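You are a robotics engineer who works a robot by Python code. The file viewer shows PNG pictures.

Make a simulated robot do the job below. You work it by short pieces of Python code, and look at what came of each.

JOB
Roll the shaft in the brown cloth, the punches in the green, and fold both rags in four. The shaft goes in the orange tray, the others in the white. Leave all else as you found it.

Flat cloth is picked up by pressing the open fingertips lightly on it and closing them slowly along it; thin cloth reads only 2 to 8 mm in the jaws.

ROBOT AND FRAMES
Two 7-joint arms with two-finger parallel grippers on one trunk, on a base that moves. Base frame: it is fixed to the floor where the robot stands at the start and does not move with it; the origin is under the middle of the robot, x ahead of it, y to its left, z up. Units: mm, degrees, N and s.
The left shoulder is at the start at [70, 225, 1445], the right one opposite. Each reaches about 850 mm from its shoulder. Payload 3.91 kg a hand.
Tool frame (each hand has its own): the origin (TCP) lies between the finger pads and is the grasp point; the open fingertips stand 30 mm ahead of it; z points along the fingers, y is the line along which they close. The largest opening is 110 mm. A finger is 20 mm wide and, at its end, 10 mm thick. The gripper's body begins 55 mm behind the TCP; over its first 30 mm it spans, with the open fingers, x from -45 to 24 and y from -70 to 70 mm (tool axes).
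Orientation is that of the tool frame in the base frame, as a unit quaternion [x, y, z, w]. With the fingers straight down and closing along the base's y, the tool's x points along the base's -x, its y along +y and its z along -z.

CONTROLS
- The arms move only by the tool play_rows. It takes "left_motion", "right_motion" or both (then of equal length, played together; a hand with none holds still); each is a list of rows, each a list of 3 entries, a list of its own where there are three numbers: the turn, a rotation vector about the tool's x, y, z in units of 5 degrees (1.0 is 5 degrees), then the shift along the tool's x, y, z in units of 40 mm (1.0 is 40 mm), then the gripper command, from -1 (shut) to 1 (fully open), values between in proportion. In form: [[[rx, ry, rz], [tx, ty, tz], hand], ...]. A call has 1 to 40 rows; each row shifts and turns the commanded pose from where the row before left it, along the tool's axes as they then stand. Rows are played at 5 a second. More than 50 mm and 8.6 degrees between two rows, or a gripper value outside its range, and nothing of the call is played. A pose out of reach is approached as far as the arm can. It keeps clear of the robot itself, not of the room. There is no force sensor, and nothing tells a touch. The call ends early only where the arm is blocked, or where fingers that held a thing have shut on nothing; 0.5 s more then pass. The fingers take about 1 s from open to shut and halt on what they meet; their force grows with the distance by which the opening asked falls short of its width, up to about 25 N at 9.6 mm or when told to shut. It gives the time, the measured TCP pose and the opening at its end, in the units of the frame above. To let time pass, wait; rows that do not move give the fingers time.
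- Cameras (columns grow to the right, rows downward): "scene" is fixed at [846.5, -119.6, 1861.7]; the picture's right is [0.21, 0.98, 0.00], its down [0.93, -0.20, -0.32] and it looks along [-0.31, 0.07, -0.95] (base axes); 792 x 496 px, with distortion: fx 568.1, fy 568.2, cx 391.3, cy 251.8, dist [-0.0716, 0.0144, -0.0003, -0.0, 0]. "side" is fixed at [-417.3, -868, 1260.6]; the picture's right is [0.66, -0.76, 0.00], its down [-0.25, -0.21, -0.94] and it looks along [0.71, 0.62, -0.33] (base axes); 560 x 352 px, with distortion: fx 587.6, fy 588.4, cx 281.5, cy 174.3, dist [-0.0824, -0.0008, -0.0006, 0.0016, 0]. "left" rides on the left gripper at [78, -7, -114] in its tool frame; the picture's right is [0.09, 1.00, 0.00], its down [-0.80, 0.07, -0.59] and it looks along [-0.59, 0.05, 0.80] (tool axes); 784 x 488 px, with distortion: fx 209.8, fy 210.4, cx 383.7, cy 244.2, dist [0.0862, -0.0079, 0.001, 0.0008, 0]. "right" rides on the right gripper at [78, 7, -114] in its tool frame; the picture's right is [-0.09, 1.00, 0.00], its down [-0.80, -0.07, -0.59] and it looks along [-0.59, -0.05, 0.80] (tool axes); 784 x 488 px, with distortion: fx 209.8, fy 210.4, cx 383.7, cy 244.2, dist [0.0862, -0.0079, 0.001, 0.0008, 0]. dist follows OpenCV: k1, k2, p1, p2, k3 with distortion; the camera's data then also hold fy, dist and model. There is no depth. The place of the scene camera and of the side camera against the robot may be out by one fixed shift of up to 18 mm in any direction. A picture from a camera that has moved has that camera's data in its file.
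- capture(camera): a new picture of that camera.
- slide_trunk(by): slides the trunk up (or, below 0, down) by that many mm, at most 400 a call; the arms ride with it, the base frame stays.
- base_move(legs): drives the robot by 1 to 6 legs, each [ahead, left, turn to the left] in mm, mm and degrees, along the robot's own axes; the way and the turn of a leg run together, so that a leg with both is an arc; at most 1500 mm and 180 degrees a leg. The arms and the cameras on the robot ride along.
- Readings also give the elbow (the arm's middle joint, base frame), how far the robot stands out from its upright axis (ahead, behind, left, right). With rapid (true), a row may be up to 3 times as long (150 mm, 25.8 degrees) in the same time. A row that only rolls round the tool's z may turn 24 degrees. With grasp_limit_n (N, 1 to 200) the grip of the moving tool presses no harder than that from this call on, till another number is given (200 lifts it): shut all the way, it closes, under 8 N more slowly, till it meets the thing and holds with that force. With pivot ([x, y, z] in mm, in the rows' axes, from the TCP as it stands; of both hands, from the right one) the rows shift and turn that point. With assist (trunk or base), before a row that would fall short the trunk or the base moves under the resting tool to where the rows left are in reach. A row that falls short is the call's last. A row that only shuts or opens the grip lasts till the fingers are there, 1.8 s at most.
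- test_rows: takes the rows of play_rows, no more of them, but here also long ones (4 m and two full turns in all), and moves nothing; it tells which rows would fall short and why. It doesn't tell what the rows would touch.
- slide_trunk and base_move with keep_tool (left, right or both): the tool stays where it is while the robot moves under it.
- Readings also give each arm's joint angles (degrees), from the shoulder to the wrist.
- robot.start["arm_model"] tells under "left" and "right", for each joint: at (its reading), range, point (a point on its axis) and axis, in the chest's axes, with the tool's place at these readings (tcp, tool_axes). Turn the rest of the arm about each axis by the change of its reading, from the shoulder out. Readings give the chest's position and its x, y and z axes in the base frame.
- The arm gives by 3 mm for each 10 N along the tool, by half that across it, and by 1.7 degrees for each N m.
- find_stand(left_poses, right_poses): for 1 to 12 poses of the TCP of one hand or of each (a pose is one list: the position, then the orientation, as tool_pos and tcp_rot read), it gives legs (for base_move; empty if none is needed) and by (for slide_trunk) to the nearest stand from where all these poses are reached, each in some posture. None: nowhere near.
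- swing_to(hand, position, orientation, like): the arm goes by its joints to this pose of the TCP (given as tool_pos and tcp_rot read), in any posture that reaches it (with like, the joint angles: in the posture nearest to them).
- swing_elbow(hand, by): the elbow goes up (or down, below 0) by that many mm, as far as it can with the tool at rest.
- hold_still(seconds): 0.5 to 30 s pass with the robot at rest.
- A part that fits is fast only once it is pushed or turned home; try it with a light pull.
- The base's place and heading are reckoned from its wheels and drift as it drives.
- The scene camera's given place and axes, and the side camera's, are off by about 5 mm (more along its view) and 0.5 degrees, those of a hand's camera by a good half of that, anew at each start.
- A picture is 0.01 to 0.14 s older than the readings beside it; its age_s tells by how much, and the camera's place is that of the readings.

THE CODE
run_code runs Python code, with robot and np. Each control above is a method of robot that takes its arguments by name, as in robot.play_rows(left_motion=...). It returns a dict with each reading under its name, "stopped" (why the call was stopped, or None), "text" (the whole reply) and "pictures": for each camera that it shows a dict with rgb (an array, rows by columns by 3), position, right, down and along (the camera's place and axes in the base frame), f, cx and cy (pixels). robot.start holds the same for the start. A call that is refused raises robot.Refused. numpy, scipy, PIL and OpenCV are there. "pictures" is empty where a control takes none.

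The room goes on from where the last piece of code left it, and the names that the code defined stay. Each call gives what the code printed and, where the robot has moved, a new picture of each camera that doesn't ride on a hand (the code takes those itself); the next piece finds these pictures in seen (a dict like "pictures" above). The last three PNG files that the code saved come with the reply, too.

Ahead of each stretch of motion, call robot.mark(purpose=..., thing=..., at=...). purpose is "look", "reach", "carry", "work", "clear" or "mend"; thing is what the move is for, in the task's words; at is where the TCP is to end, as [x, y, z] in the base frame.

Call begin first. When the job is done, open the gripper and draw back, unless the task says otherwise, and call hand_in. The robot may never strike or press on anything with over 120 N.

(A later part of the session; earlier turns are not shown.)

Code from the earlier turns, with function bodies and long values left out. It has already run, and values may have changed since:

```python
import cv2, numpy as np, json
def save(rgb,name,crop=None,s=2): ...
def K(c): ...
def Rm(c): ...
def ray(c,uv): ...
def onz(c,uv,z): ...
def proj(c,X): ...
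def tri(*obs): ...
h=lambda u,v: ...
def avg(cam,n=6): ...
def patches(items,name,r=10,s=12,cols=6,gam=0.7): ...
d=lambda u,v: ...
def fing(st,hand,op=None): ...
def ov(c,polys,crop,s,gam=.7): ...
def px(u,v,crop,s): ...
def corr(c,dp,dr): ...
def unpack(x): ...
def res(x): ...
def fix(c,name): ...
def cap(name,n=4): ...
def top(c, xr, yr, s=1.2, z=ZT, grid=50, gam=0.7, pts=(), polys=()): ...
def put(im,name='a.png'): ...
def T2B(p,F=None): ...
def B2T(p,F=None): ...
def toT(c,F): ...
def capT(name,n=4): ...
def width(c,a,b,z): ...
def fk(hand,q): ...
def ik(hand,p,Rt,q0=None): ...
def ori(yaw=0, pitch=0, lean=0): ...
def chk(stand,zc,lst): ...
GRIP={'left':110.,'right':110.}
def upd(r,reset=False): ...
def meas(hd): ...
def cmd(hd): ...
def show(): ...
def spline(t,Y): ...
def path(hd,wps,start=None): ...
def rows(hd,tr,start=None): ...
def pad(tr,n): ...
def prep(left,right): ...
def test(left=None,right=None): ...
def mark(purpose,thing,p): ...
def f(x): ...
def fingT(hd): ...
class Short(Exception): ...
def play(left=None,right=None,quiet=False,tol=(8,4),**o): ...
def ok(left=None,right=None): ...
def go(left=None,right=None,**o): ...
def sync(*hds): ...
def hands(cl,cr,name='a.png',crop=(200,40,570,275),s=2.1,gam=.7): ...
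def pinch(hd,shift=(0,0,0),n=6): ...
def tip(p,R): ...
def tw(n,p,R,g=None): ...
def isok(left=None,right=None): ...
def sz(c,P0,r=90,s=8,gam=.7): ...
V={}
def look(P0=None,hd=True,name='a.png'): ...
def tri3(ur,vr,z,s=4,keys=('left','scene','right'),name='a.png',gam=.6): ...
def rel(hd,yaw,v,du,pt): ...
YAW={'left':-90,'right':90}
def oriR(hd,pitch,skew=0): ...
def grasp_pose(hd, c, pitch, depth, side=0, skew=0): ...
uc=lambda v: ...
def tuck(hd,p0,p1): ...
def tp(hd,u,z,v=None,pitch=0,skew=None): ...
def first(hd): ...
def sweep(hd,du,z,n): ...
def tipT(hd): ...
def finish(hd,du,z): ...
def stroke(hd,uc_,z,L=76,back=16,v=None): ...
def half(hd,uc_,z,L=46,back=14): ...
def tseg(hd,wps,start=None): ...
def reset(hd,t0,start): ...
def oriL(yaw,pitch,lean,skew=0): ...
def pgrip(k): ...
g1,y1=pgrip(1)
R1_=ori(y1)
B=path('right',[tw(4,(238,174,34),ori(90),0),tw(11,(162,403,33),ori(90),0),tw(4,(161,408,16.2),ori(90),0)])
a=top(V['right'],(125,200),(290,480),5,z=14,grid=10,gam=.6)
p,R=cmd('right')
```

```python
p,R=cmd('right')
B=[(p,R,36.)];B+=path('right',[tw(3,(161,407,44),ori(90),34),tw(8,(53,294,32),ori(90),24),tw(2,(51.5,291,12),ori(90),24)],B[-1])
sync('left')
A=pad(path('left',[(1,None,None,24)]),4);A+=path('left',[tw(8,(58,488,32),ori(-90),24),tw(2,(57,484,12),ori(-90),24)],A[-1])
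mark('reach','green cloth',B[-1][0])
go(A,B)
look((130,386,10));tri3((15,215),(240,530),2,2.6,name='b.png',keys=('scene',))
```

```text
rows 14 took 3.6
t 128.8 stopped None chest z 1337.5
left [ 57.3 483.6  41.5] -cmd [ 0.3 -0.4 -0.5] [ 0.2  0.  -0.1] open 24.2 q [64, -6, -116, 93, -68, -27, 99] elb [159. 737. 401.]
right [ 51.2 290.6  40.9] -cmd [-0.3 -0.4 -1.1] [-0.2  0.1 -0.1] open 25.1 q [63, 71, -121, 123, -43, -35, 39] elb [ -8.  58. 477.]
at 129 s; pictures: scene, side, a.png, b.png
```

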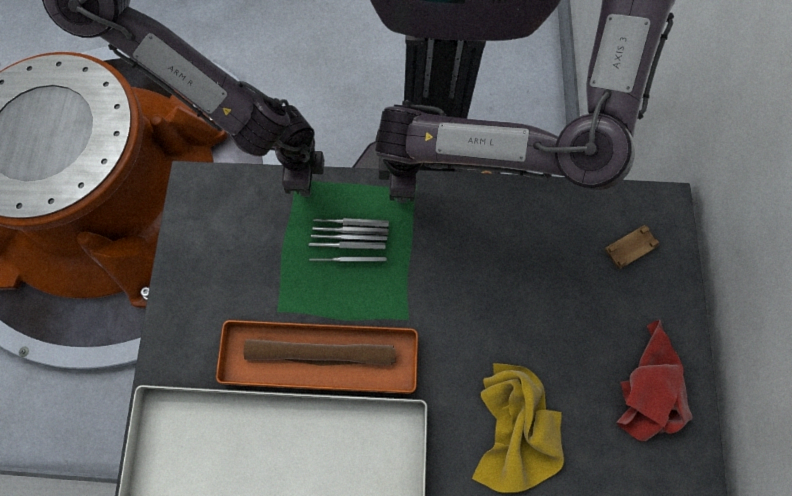

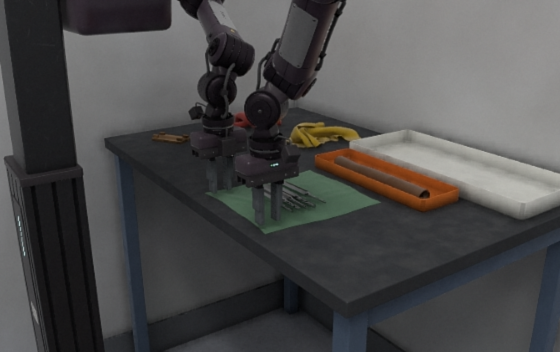

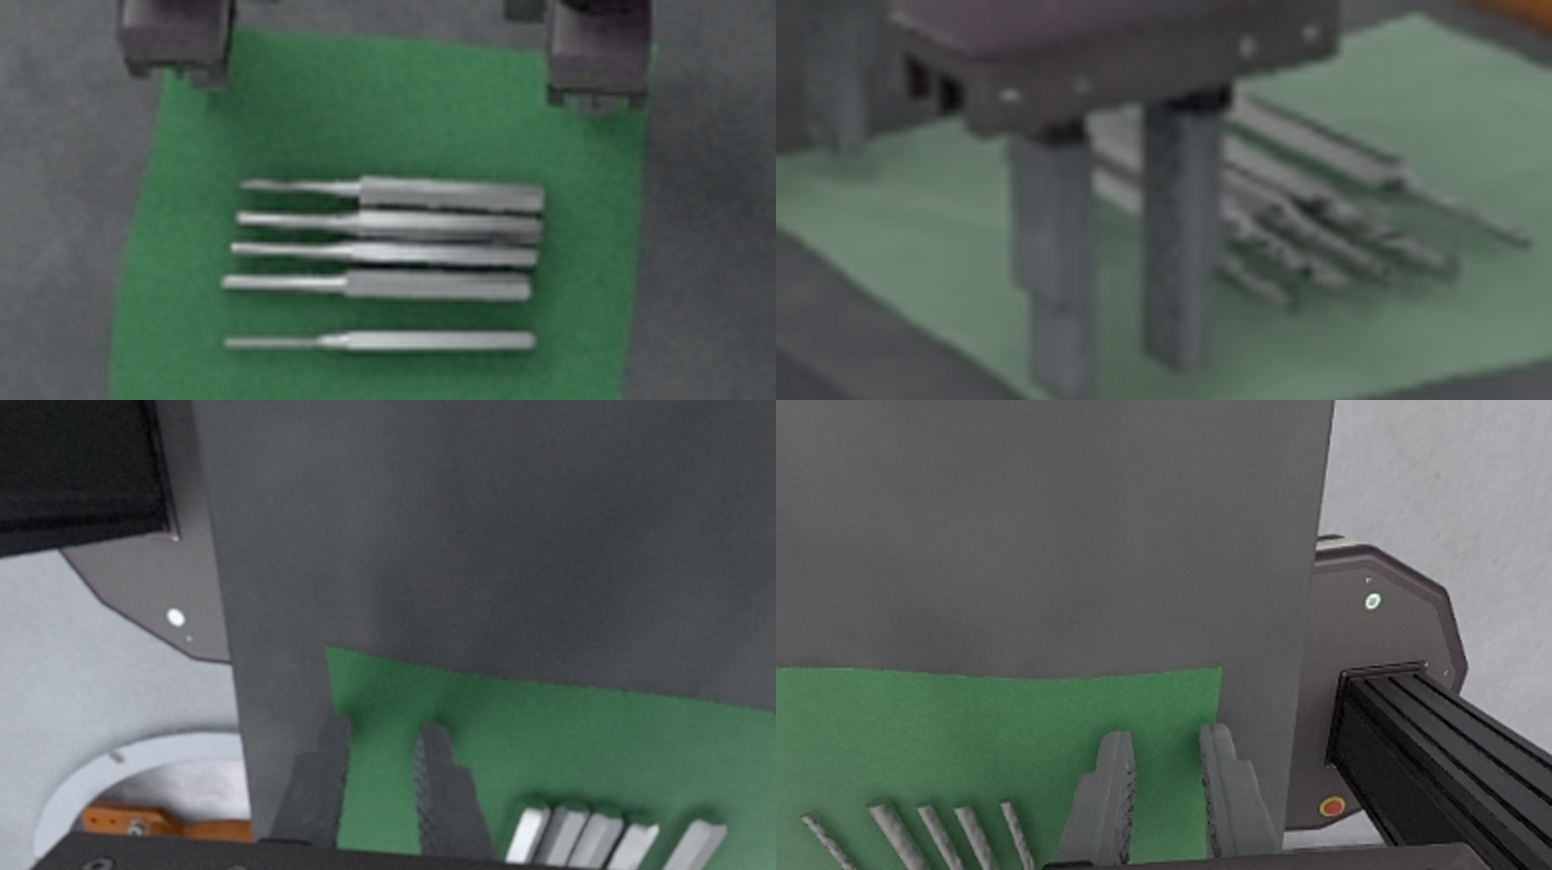

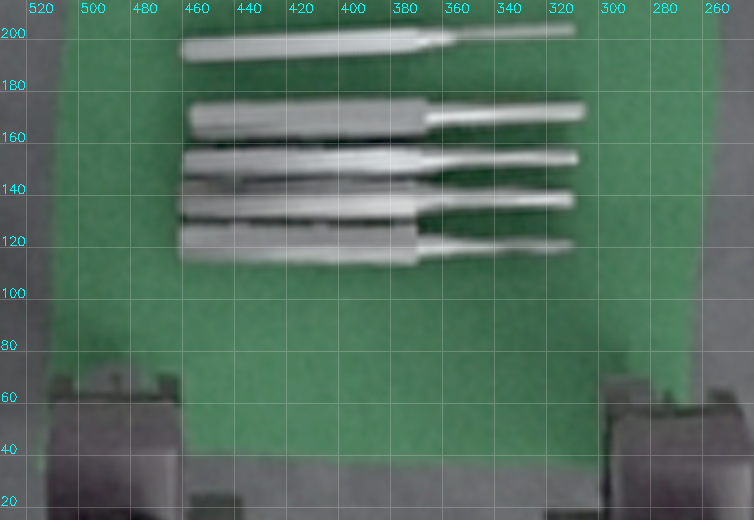

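```python
put(top(V['scene'],(105,220),(290,480),5,z=8,grid=10,gam=.6),'c.png')
RL=oriL(-90,0,-12)
A=path('left',[tw(3,(66,482,32),oriL(-90,0,-3),40),tw(7,(162,417,30),RL,104),tw(3,(162.5,415,5),RL,104)])
A+=path('left',[tw(6,(152.5,415,5),RL,70)],A[-1])
A+=[(A[-1][0],RL,70.)]
mark('mend','punches',A[-1][0])
go(A)
for k in('scene','left'): V[k]=capT(k)
put(np.vstack([top(V[k],(100,215),(290,500),4,z=8,grid=10,gam=.6) for k in('scene','left')]),'b.png')
```

```text
rows 20 took 4.5
t 133.3 stopped None chest z 1336.8
left [152.5 420.8  33.5] -cmd [ 0.  -0.5 -0.8] [0.5 0.1 0.2] open 69.7 q [66, -5, -112, 78, -53, -18, 80] elb [164. 739. 409.]
right [ 50.8 290.4  41.3] -cmd [-0.7 -0.6 -0.7] [-0.2  0.1 -0.1] open 25.1 q [63, 71, -120, 124, -43, -35, 39] elb [ -8.  58. 477.]
at 133 s; pictures: scene, side, c.png, b.png
```

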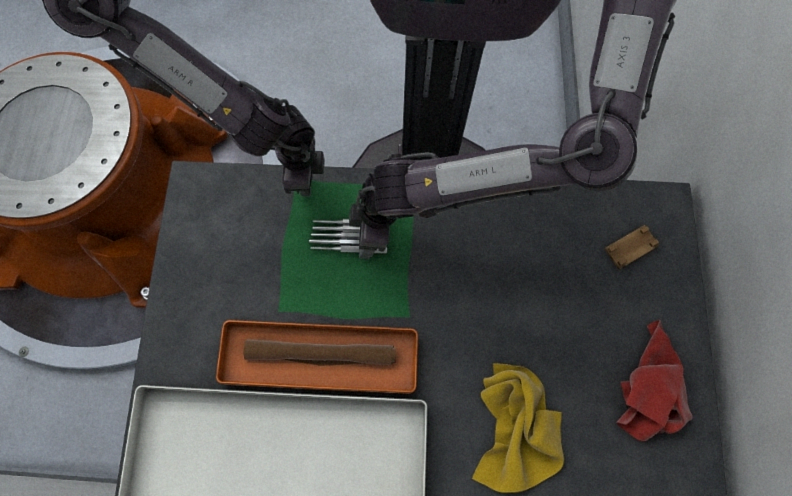

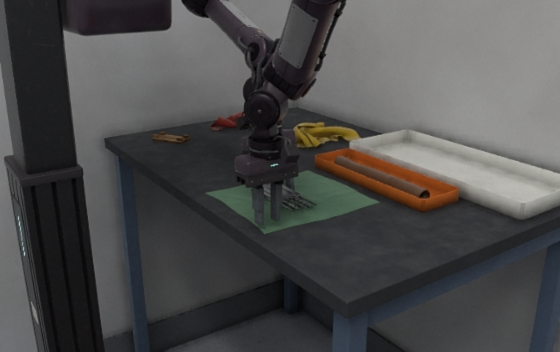

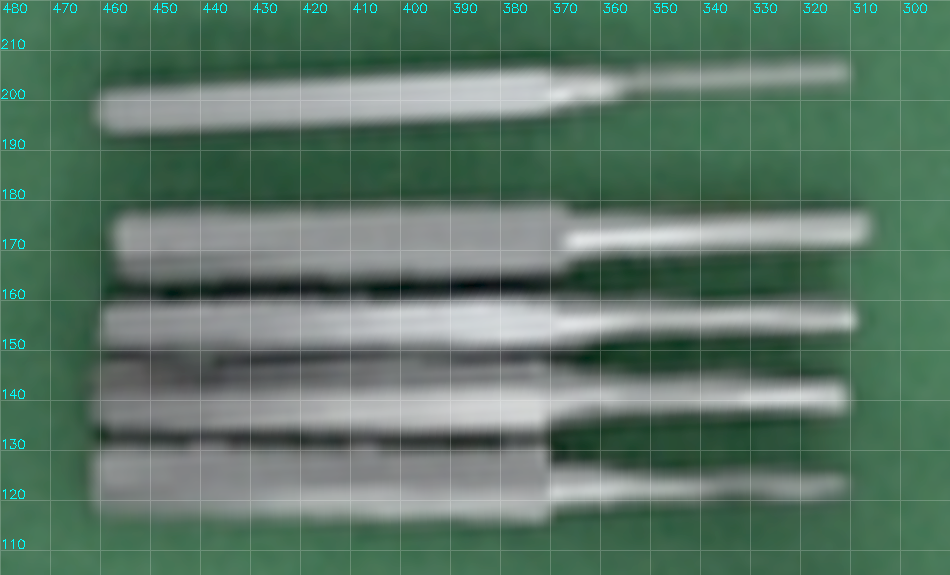

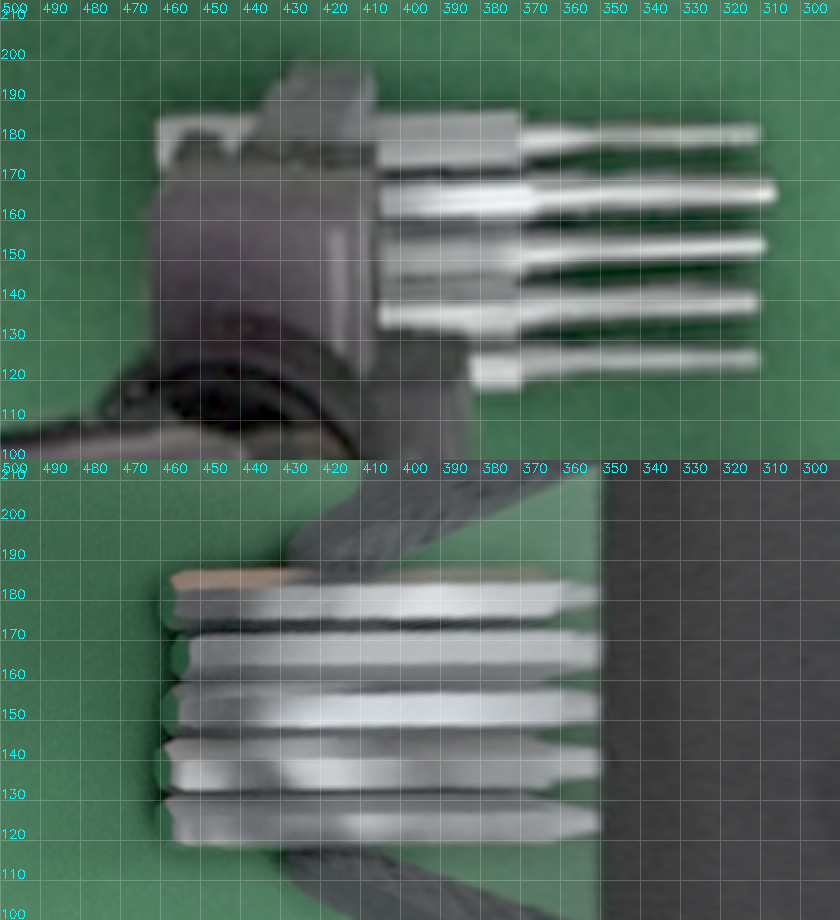

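```python
p,R=cmd('left')
A=[(p+[.1*i,0,0],R,70-3.5*i) for i in range(1,9)]
mark('work','punches',A[-1][0])
go(A)
for k in('scene','left'): V[k]=capT(k)
put(np.vstack([top(V[k],(100,215),(290,500),4,z=8,grid=10,gam=.6) for k in('scene','left')]),'b.png')
```

```text
rows 8 took 35.2
t 168.5 stopped None chest z 1336.8
left [153.4 421.1  33.6] -cmd [ 0.1 -0.1 -0.7] [0.1 0.2 0.1] open 67.9 q [66, -5, -112, 78, -53, -18, 80] elb [163. 741. 408.]
right [ 50.9 290.4  41.3] -cmd [-0.6 -0.6 -0.7] [-0.2  0.1 -0.1] open 25.1 q [63, 71, -120, 124, -43, -35, 39] elb [ -8.  58. 477.]
at 169 s; pictures: scene, side, b.png
```

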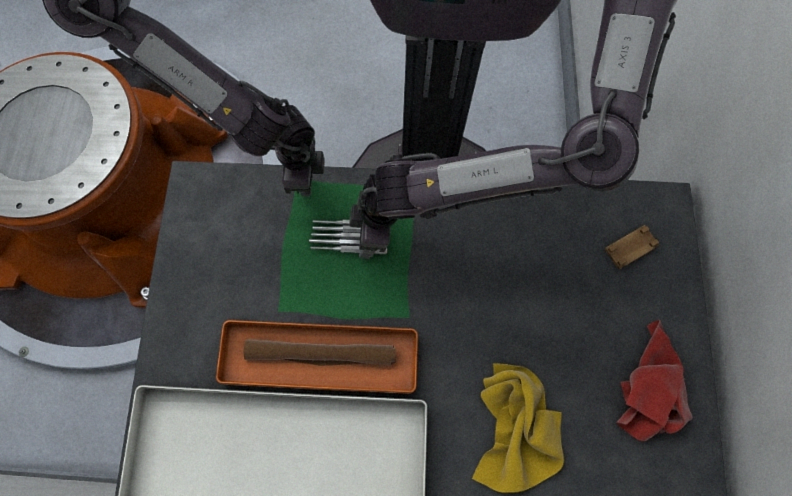

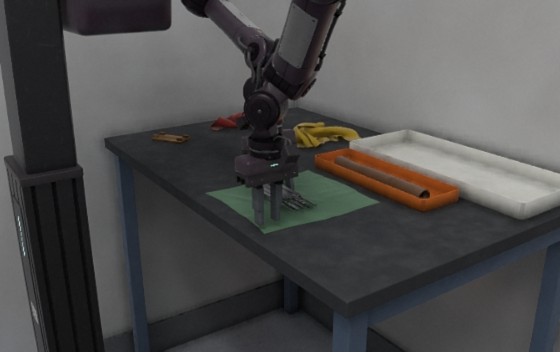

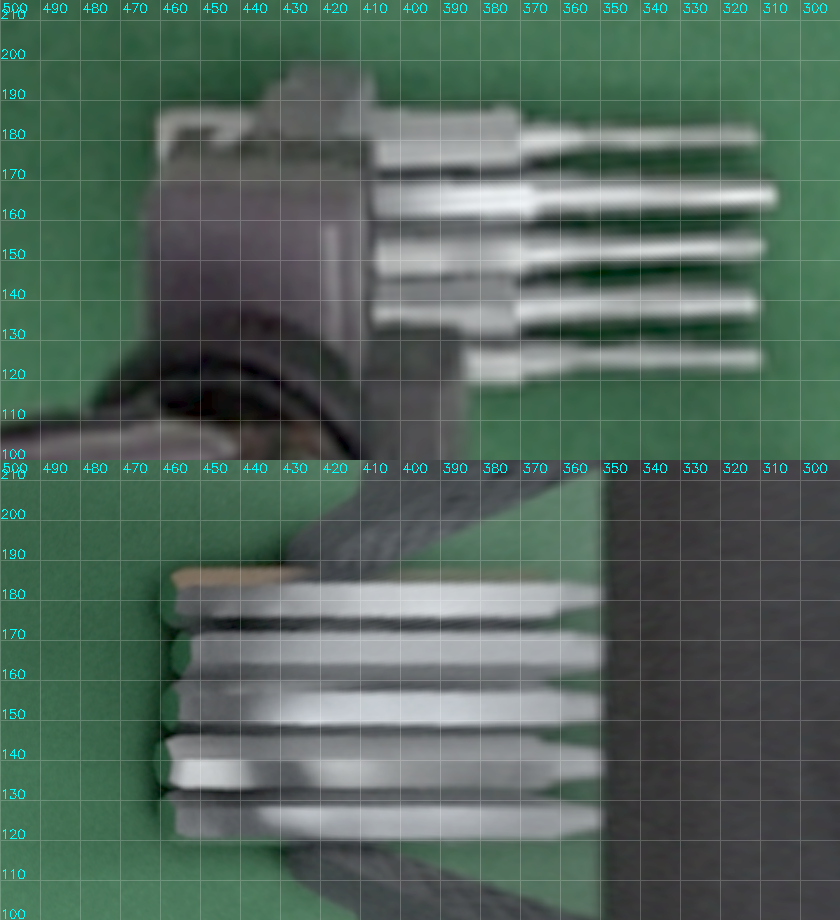

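```python
p,R=cmd('left')
A=[(p,R,73.)]
A+=path('left',[tw(3,(153,419,28),RL,73),tw(7,(57,483,24),ori(-90),22),tw(3,(54,484,-.3),ori(-90),22)],A[-1])
B=pad(path('right',[(1,None,None,24)]),10);B+=path('right',[tw(4,(51.5,291,0.2),ori(90),24)],B[-1])
mark('reach','green cloth',A[-1][0])
go(A,B)
look((130,386,10))
```

```text
rows 14 took 4.4
t 172.9 stopped None chest z 1338.2
left [ 53.8 483.3  31.8] -cmd [-0.2 -0.7  2.1] [-0.   0.2  0.1] open 21.6 q [63, -6, -116, 91, -67, -27, 98] elb [155. 736. 395.]
right [ 50.5 290.8  31.7] -cmd [-1.  -0.2  1.5] [0.  0.  0.1] open 23.9 q [62, 70, -121, 122, -40, -35, 38] elb [ -5.  59. 473.]
at 173 s; pictures: scene, side, a.png
```

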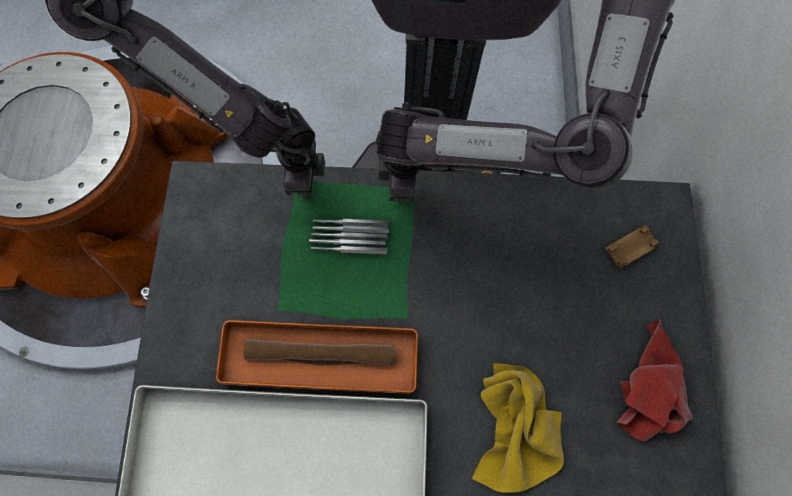

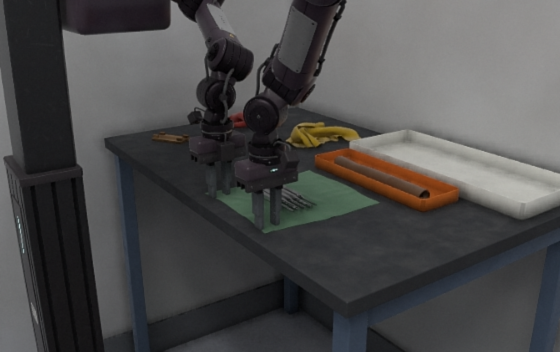

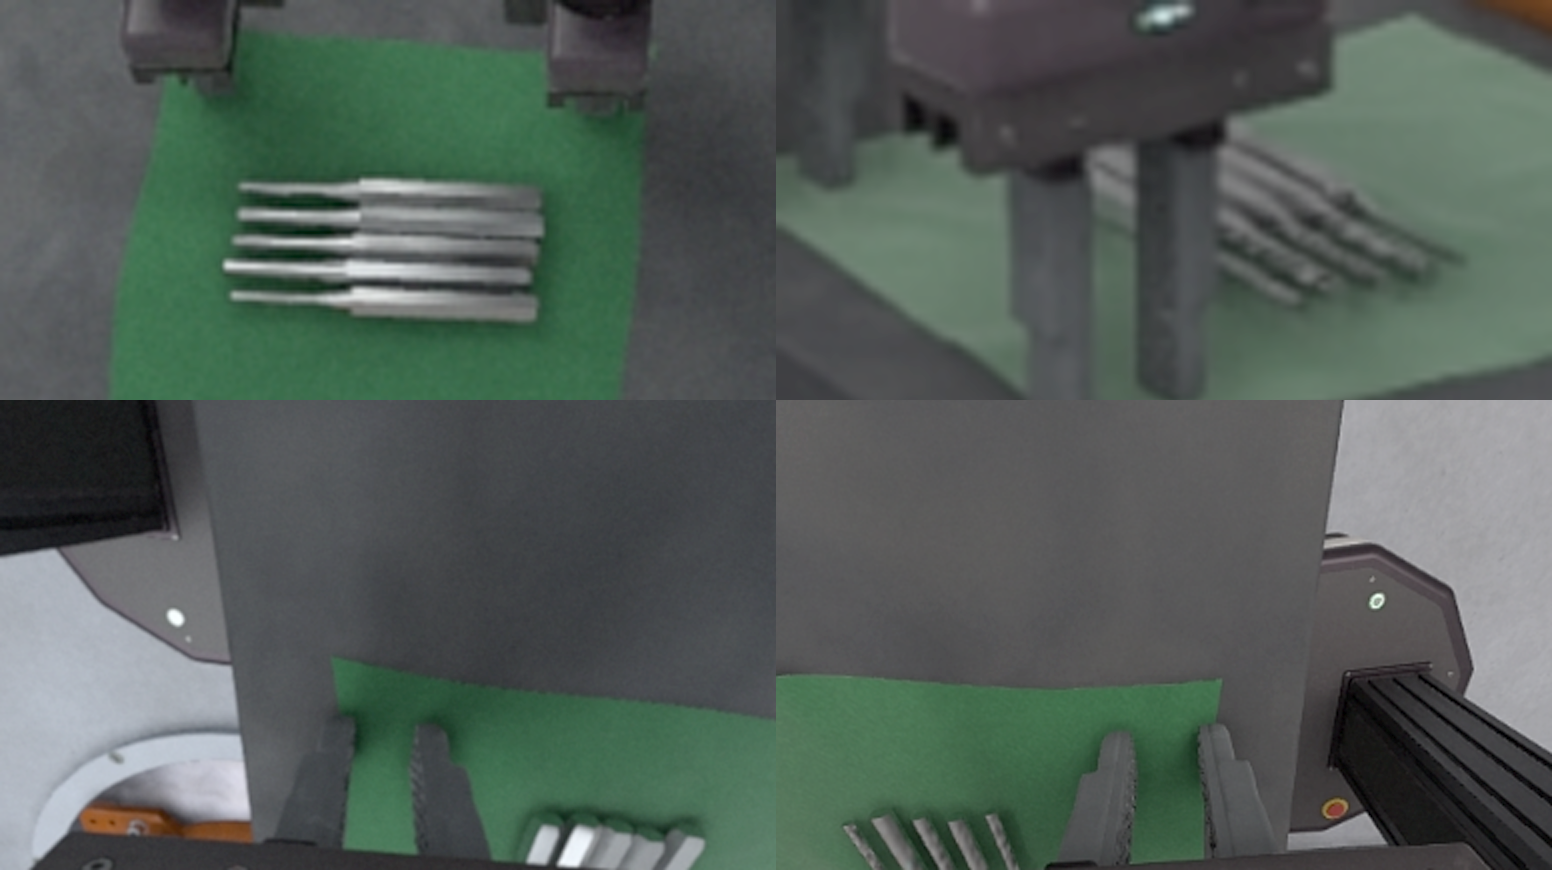

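```python
def pinch(hd,shift=(0,0,0),n=4):
    p,R=cmd(hd);g0=GRIP[hd];out=[]
    for i in range(1,n+2):
        out.append((p+np.array(shift,float)*i/(n+1),R,g0*max(0,1-i/n)))
    return out
mark('work','green cloth',(63,484,29.7))
play(pinch('left',(9,0,0)),pinch('right',(10,0,0)))
look(None)
```

```text
rows 5 took 1.6
t 174.5 stopped None chest z 1338.1
left [ 62.8 483.1  31.9] -cmd [-0.2 -0.9  2.2] [-0.1 -0.2 -0.1] open 2.3 q [63, -6, -116, 90, -67, -27, 97] elb [157. 738. 397.]
right [ 59.8 291.   31.7] -cmd [-1.7 -0.   1.5] [0.  0.4 0.1] open 2.1 q [62, 69, -120, 120, -42, -34, 39] elb [  1.  62. 472.]
at 175 s; pictures: scene, side, a.png
```

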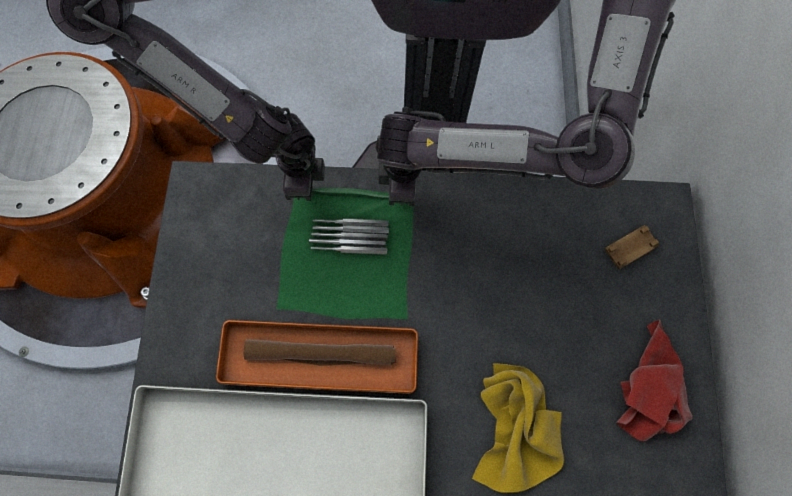

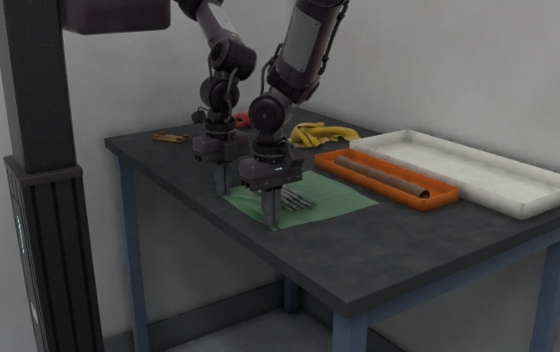

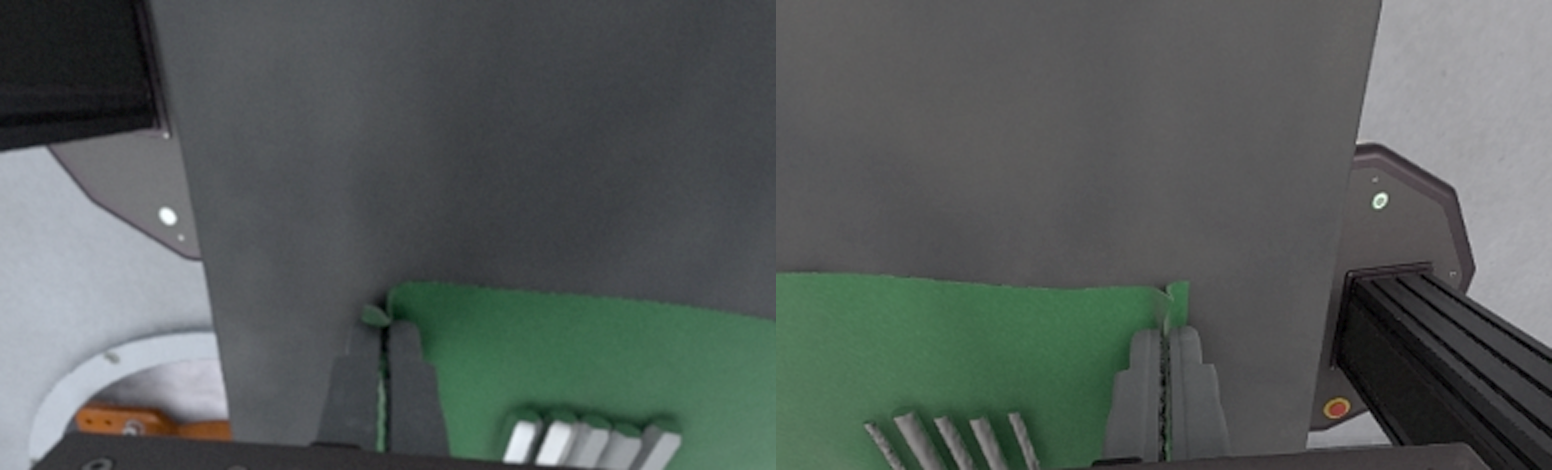

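```python
arc=[(3,84,30,-3),(3,120,43,-8),(3,150,30,-13),(3,162,13,-15)]
A=path('left',[tw(n,(u+1,484,z),ori(-90,pt),0) for n,u,z,pt in arc])
B=path('right',[tw(n,(u,291,z),ori(90,pt),0) for n,u,z,pt in arc])
if not isok(A,B):
    print('less lean')
    A=path('left',[tw(n,(u+1,484,z),ori(-90,0),0) for n,u,z,pt in arc])
mark('work','green cloth',A[-1][0])
go(A,B)
look((150,386,10));tri3((95,215),(240,530),10,3,name='b.png')
```

```text
rows 12 took 2.9
t 177.4 stopped None chest z 1337.3
left [170.9 483.4  41.7] -cmd [ 0.1 -0.6 -0.3] [ 0.2 -0.1 -0.3] open 2.1 q [68, -6, -110, 66, -70, 0, 73] elb [167. 735. 419.]
right [169.4 290.5  40.8] -cmd [-0.3 -0.5 -1.2] [-0.3  0.  -0. ] open 2.1 q [71, 51, -112, 96, -65, -6, 44] elb [ 84. 114. 463.]
at 177 s; pictures: scene, side, a.png, b.png
```

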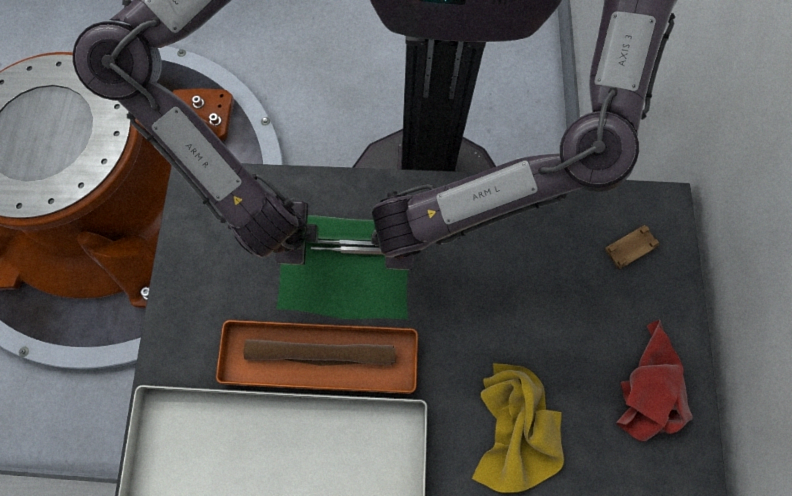

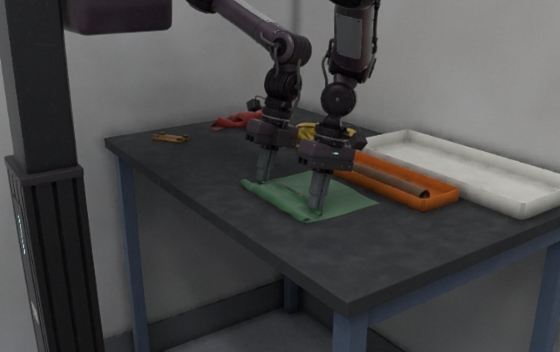

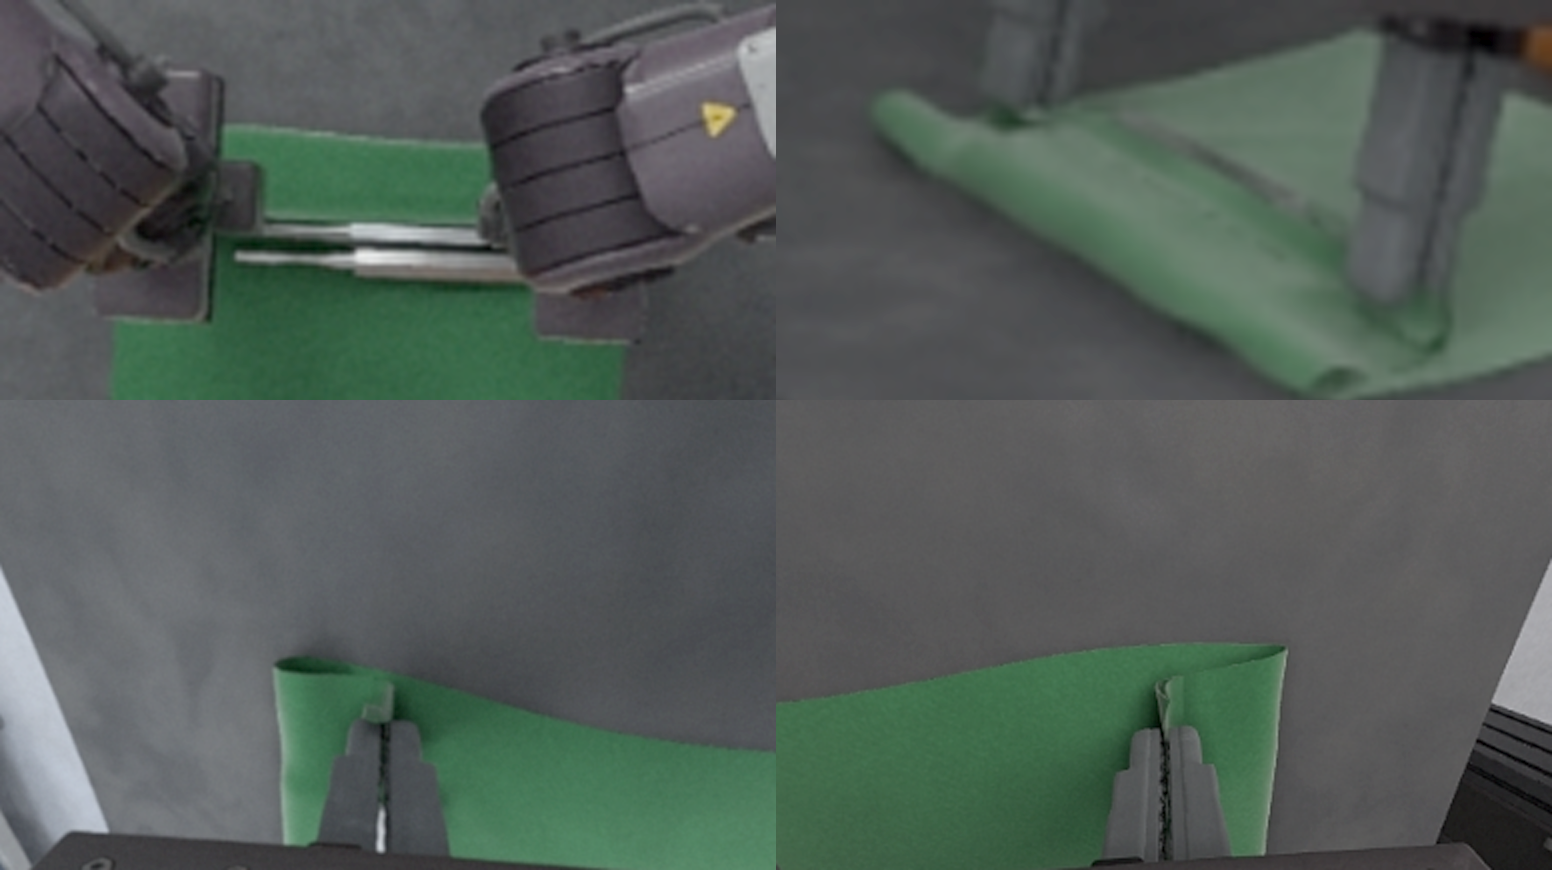

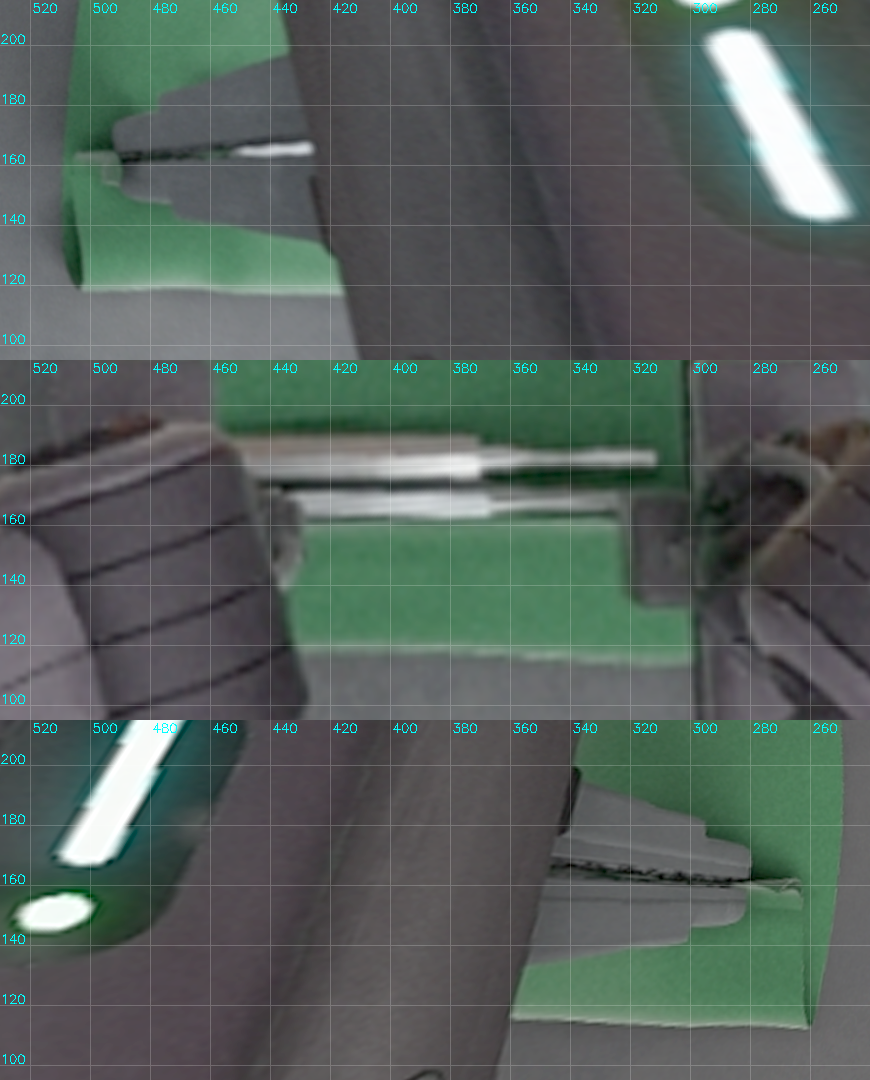

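```python
def wipe(hd,v,du):
    y=YAW[hd]
    t=path(hd,[tw(2,(168+du,v,9),ori(y,-10),0)])
    t+=[(t[-1][0],t[-1][1],13.)]
    t+=path(hd,[tw(3,(183+du,v,6.5),ori(y,3),13),tw(4,(208+du,v,5.5),ori(y,8),13),tw(3,(222+du,v,32),ori(y,5),20)],t[-1])
    return t
A,B=wipe('left',484,1),wipe('right',291,0)
mark('work','green cloth',A[-1][0])
go(A,B)
look((150,386,10));tri3((95,230),(240,530),10,3,name='b.png')
```

```text
rows 13 took 5.1
t 182.5 stopped None chest z 1337.1
left [221.  483.3  61.1] -cmd [ 0.6 -0.7 -0.8] [ 0.3 -0.2  0.1] open 19.8 q [73, -4, -112, 76, -65, -17, 81] elb [179. 745. 443.]
right [218.9 291.   61.7] -cmd [-0.4  0.  -0.2] [-0.1  0.3 -0. ] open 21.2 q [73, 58, -111, 105, -53, -21, 42] elb [ 57.  90. 479.]
at 183 s; pictures: scene, side, a.png, b.png
```

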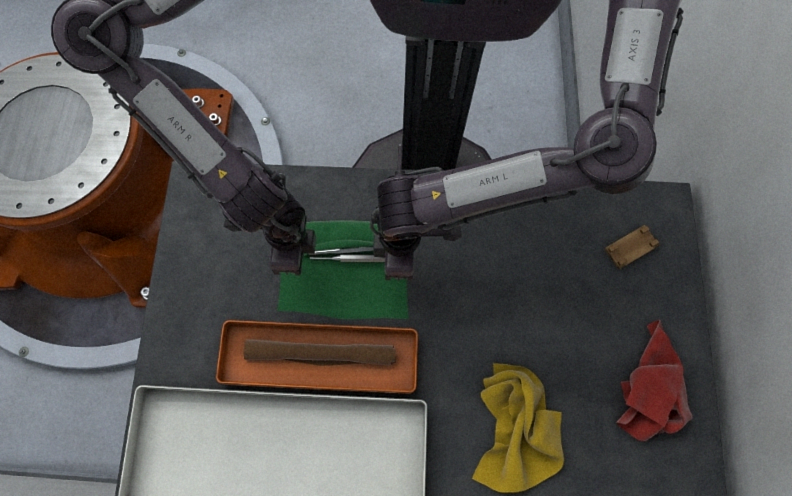

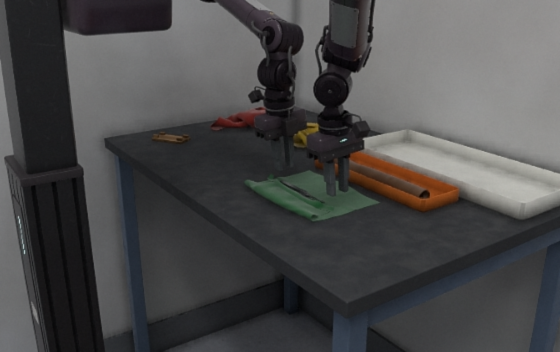

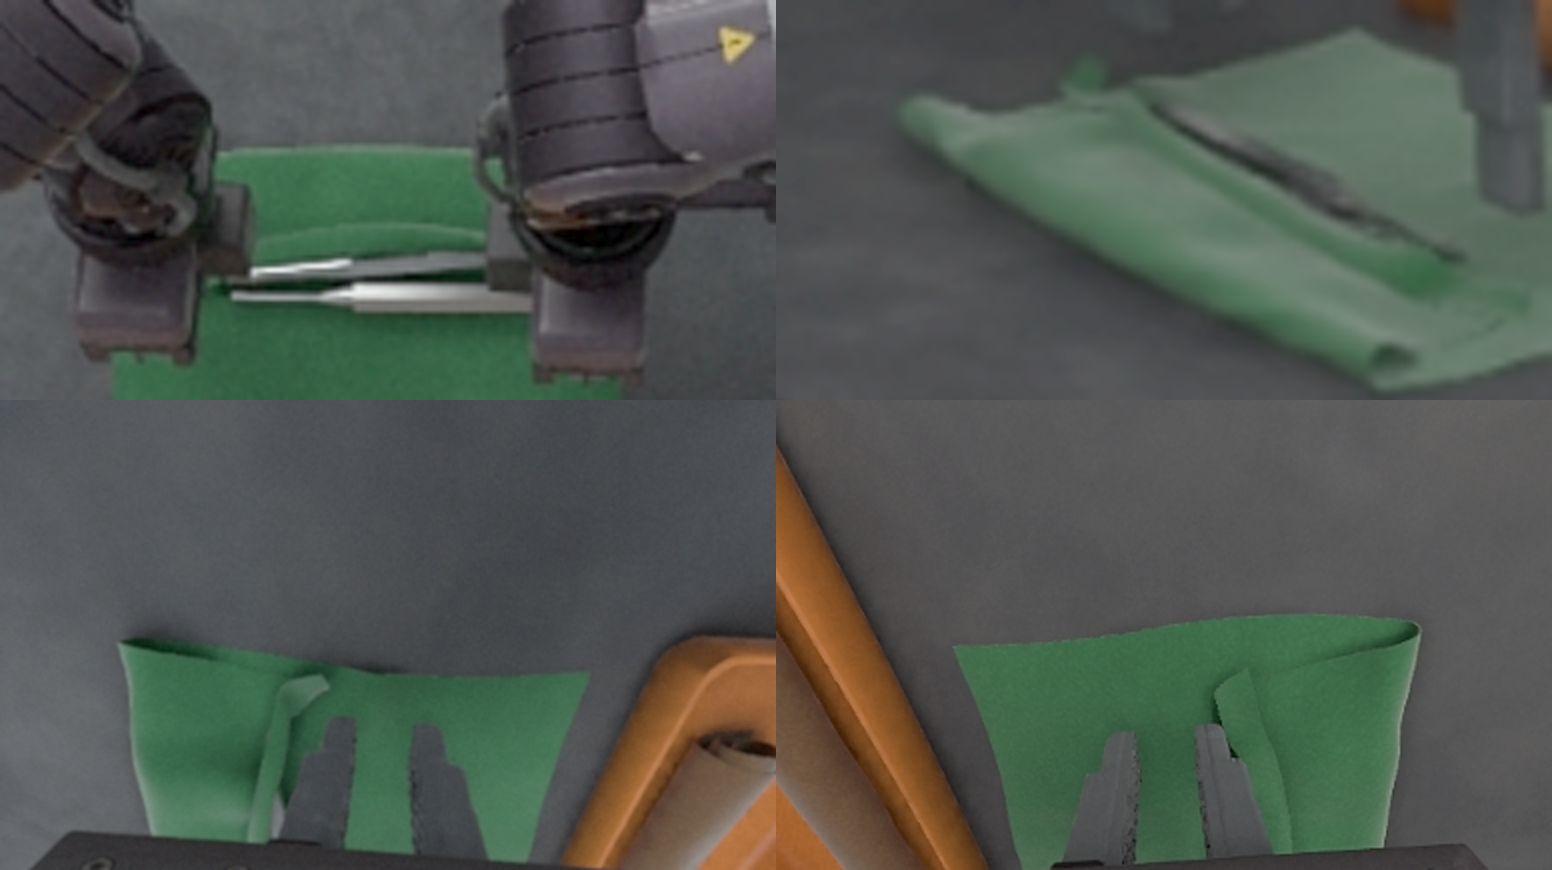

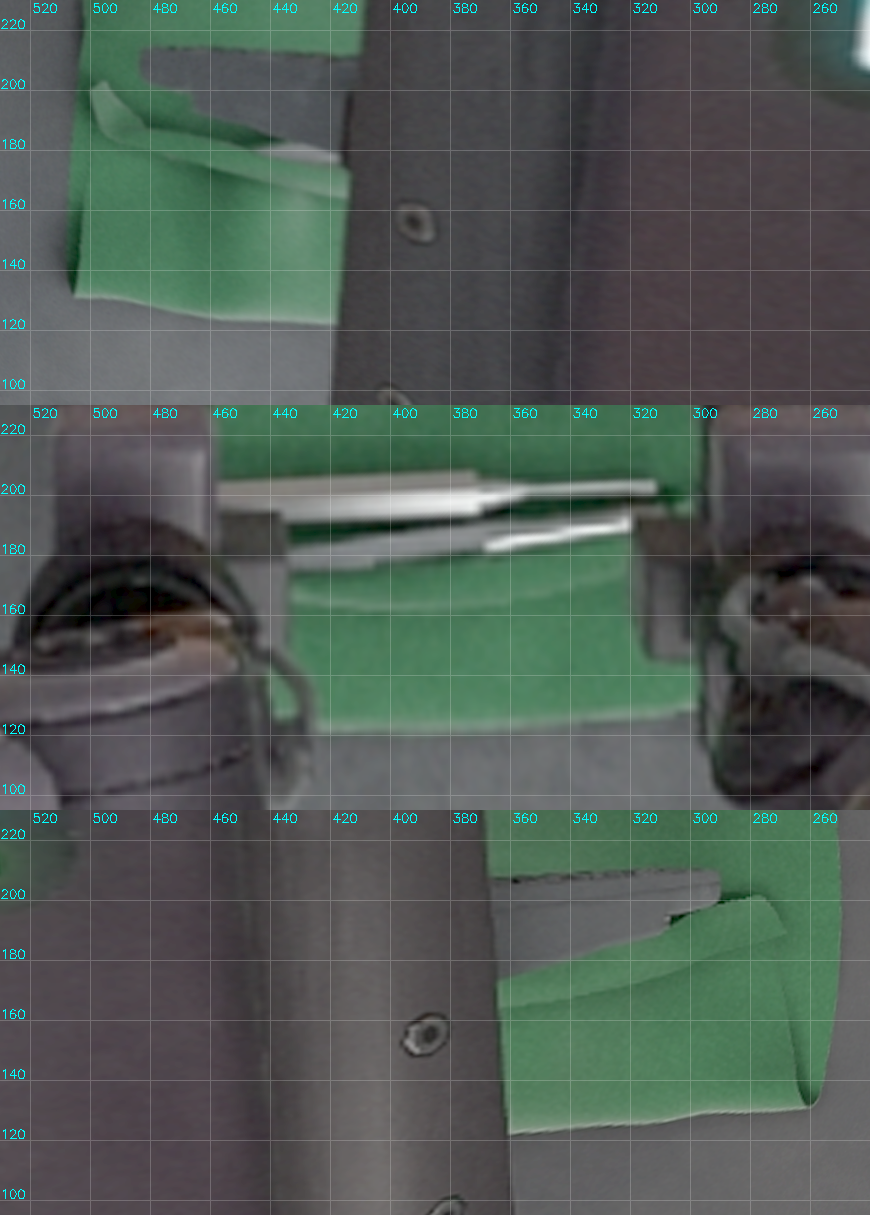

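```python
sync()
A=path('left',[tw(9,(270,590,45),ori(-90),20)])
B=path('right',[tw(3,(205,300,36),ori(90,3),16),tw(7,(143,405,30),ori(90),8),tw(3,(140,410,15.2),ori(90),8)])
B+=path('right',[tw(7,(178,410,15.2),ori(90),8)],B[-1])
mark('mend','green cloth',B[-1][0])
go(A,B)
look((170,386,10));tri3((120,240),(240,530),12,3.6,name='b.png',keys=('scene','right'))
```

```text
rows 20 took 4.2
t 186.7 stopped None chest z 1336.4
left [270.1 590.2  75.1] -cmd [0.1 0.2 0.1] [-0.2 -0.  -0.1] open 19.8 q [78, 13, -112, 82, -63, -8, 70] elb [185. 834. 469.]
right [178.  410.   45.8] -cmd [ 0.  -0.   0.6] [ 0.  -0.3 -0.1] open 8.1 q [69, 40, -110, 105, -60, -25, 62] elb [118. 158. 442.]
at 187 s; pictures: scene, side, a.png, b.png
```

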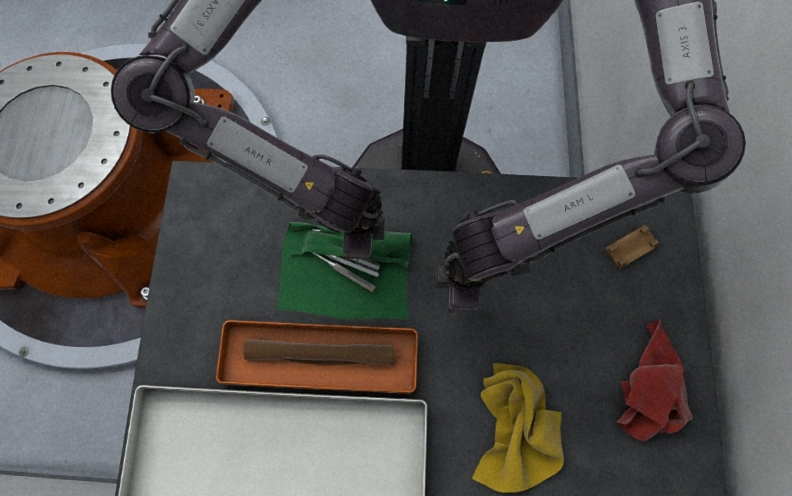

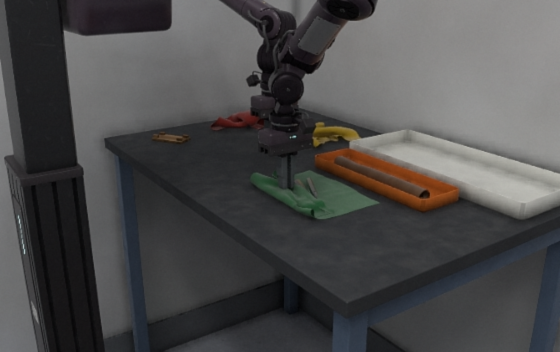

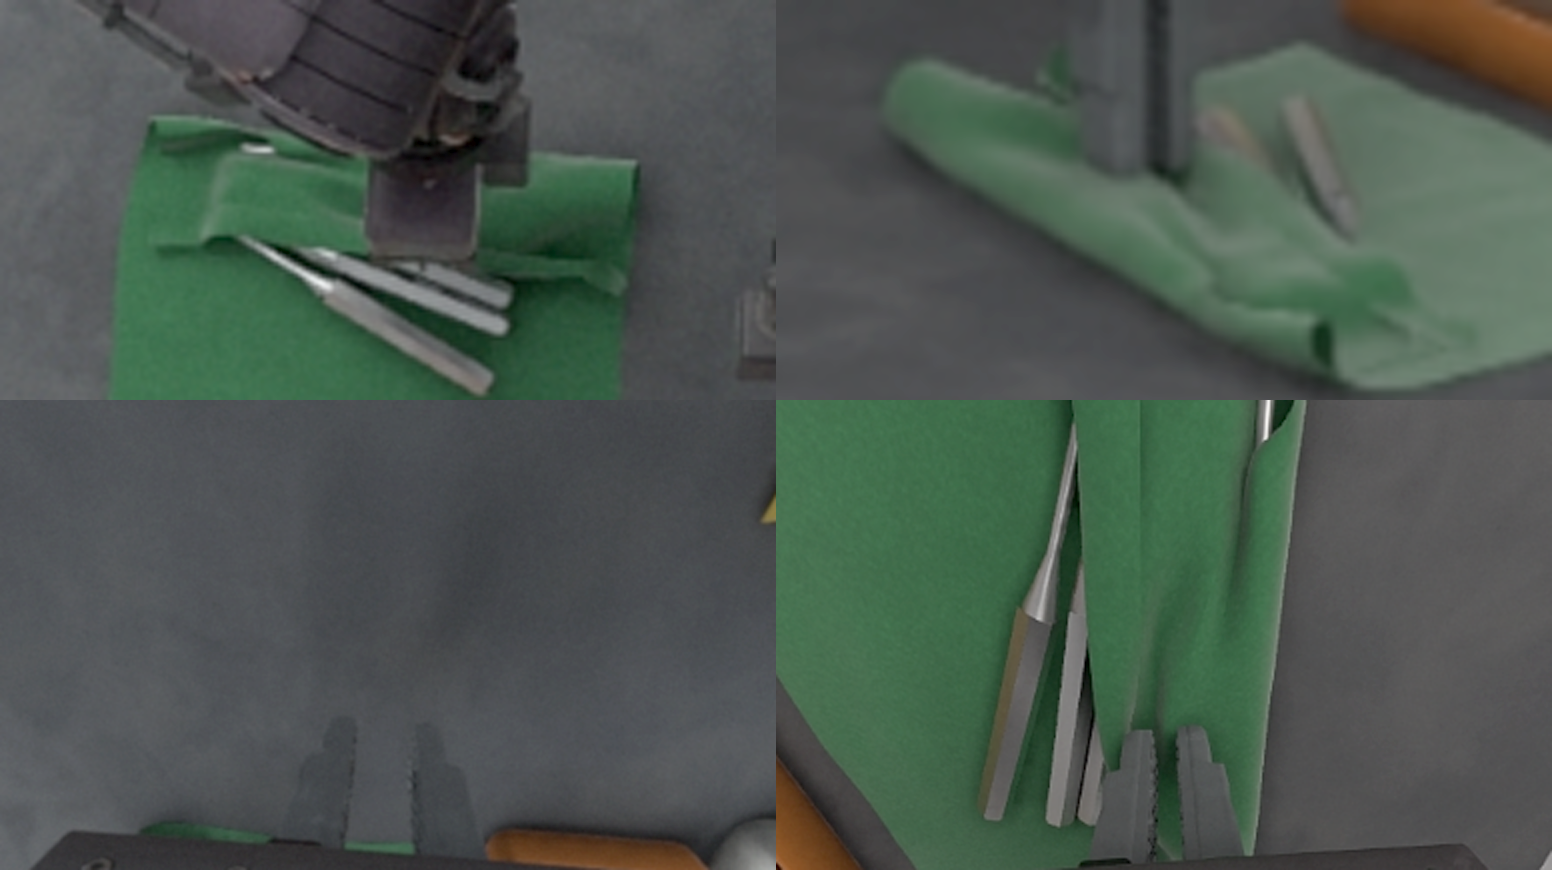

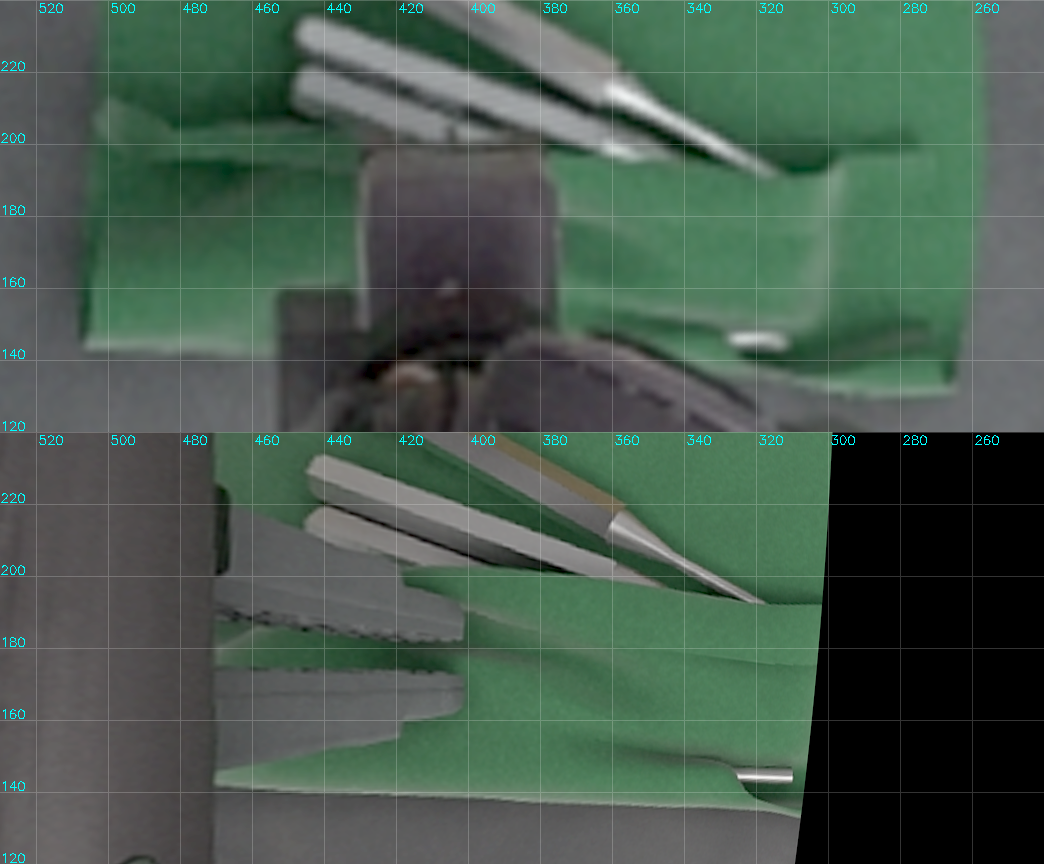

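```python
A=pad(path('left',[(1,None,None,20)]),4);A+=path('left',[tw(8,(198,492,28),ori(-90),26)],A[-1])
B=path('right',[tw(3,(178,408,38),ori(90),10),tw(8,(190,286,28),ori(90),26)])
mark('mend','green cloth',B[-1][0])
go(A,B)
look((170,386,10));tri3((120,270),(240,530),5,2.9,name='b.png')
```

```text
rows 12 took 2.9
t 189.6 stopped None chest z 1337.3
left [197.5 492.2  57.6] -cmd [-0.5  0.2 -0.4] [-0.  -0.  -0.1] open 25.8 q [72, -2, -111, 78, -66, -14, 81] elb [178. 757. 436.]
right [190.3 286.4  57.2] -cmd [ 0.3  0.4 -0.8] [ 0.  -0.2 -0.2] open 26.0 q [72, 60, -112, 106, -56, -19, 43] elb [ 52.  86. 478.]
at 190 s; pictures: scene, side, a.png, b.png
```

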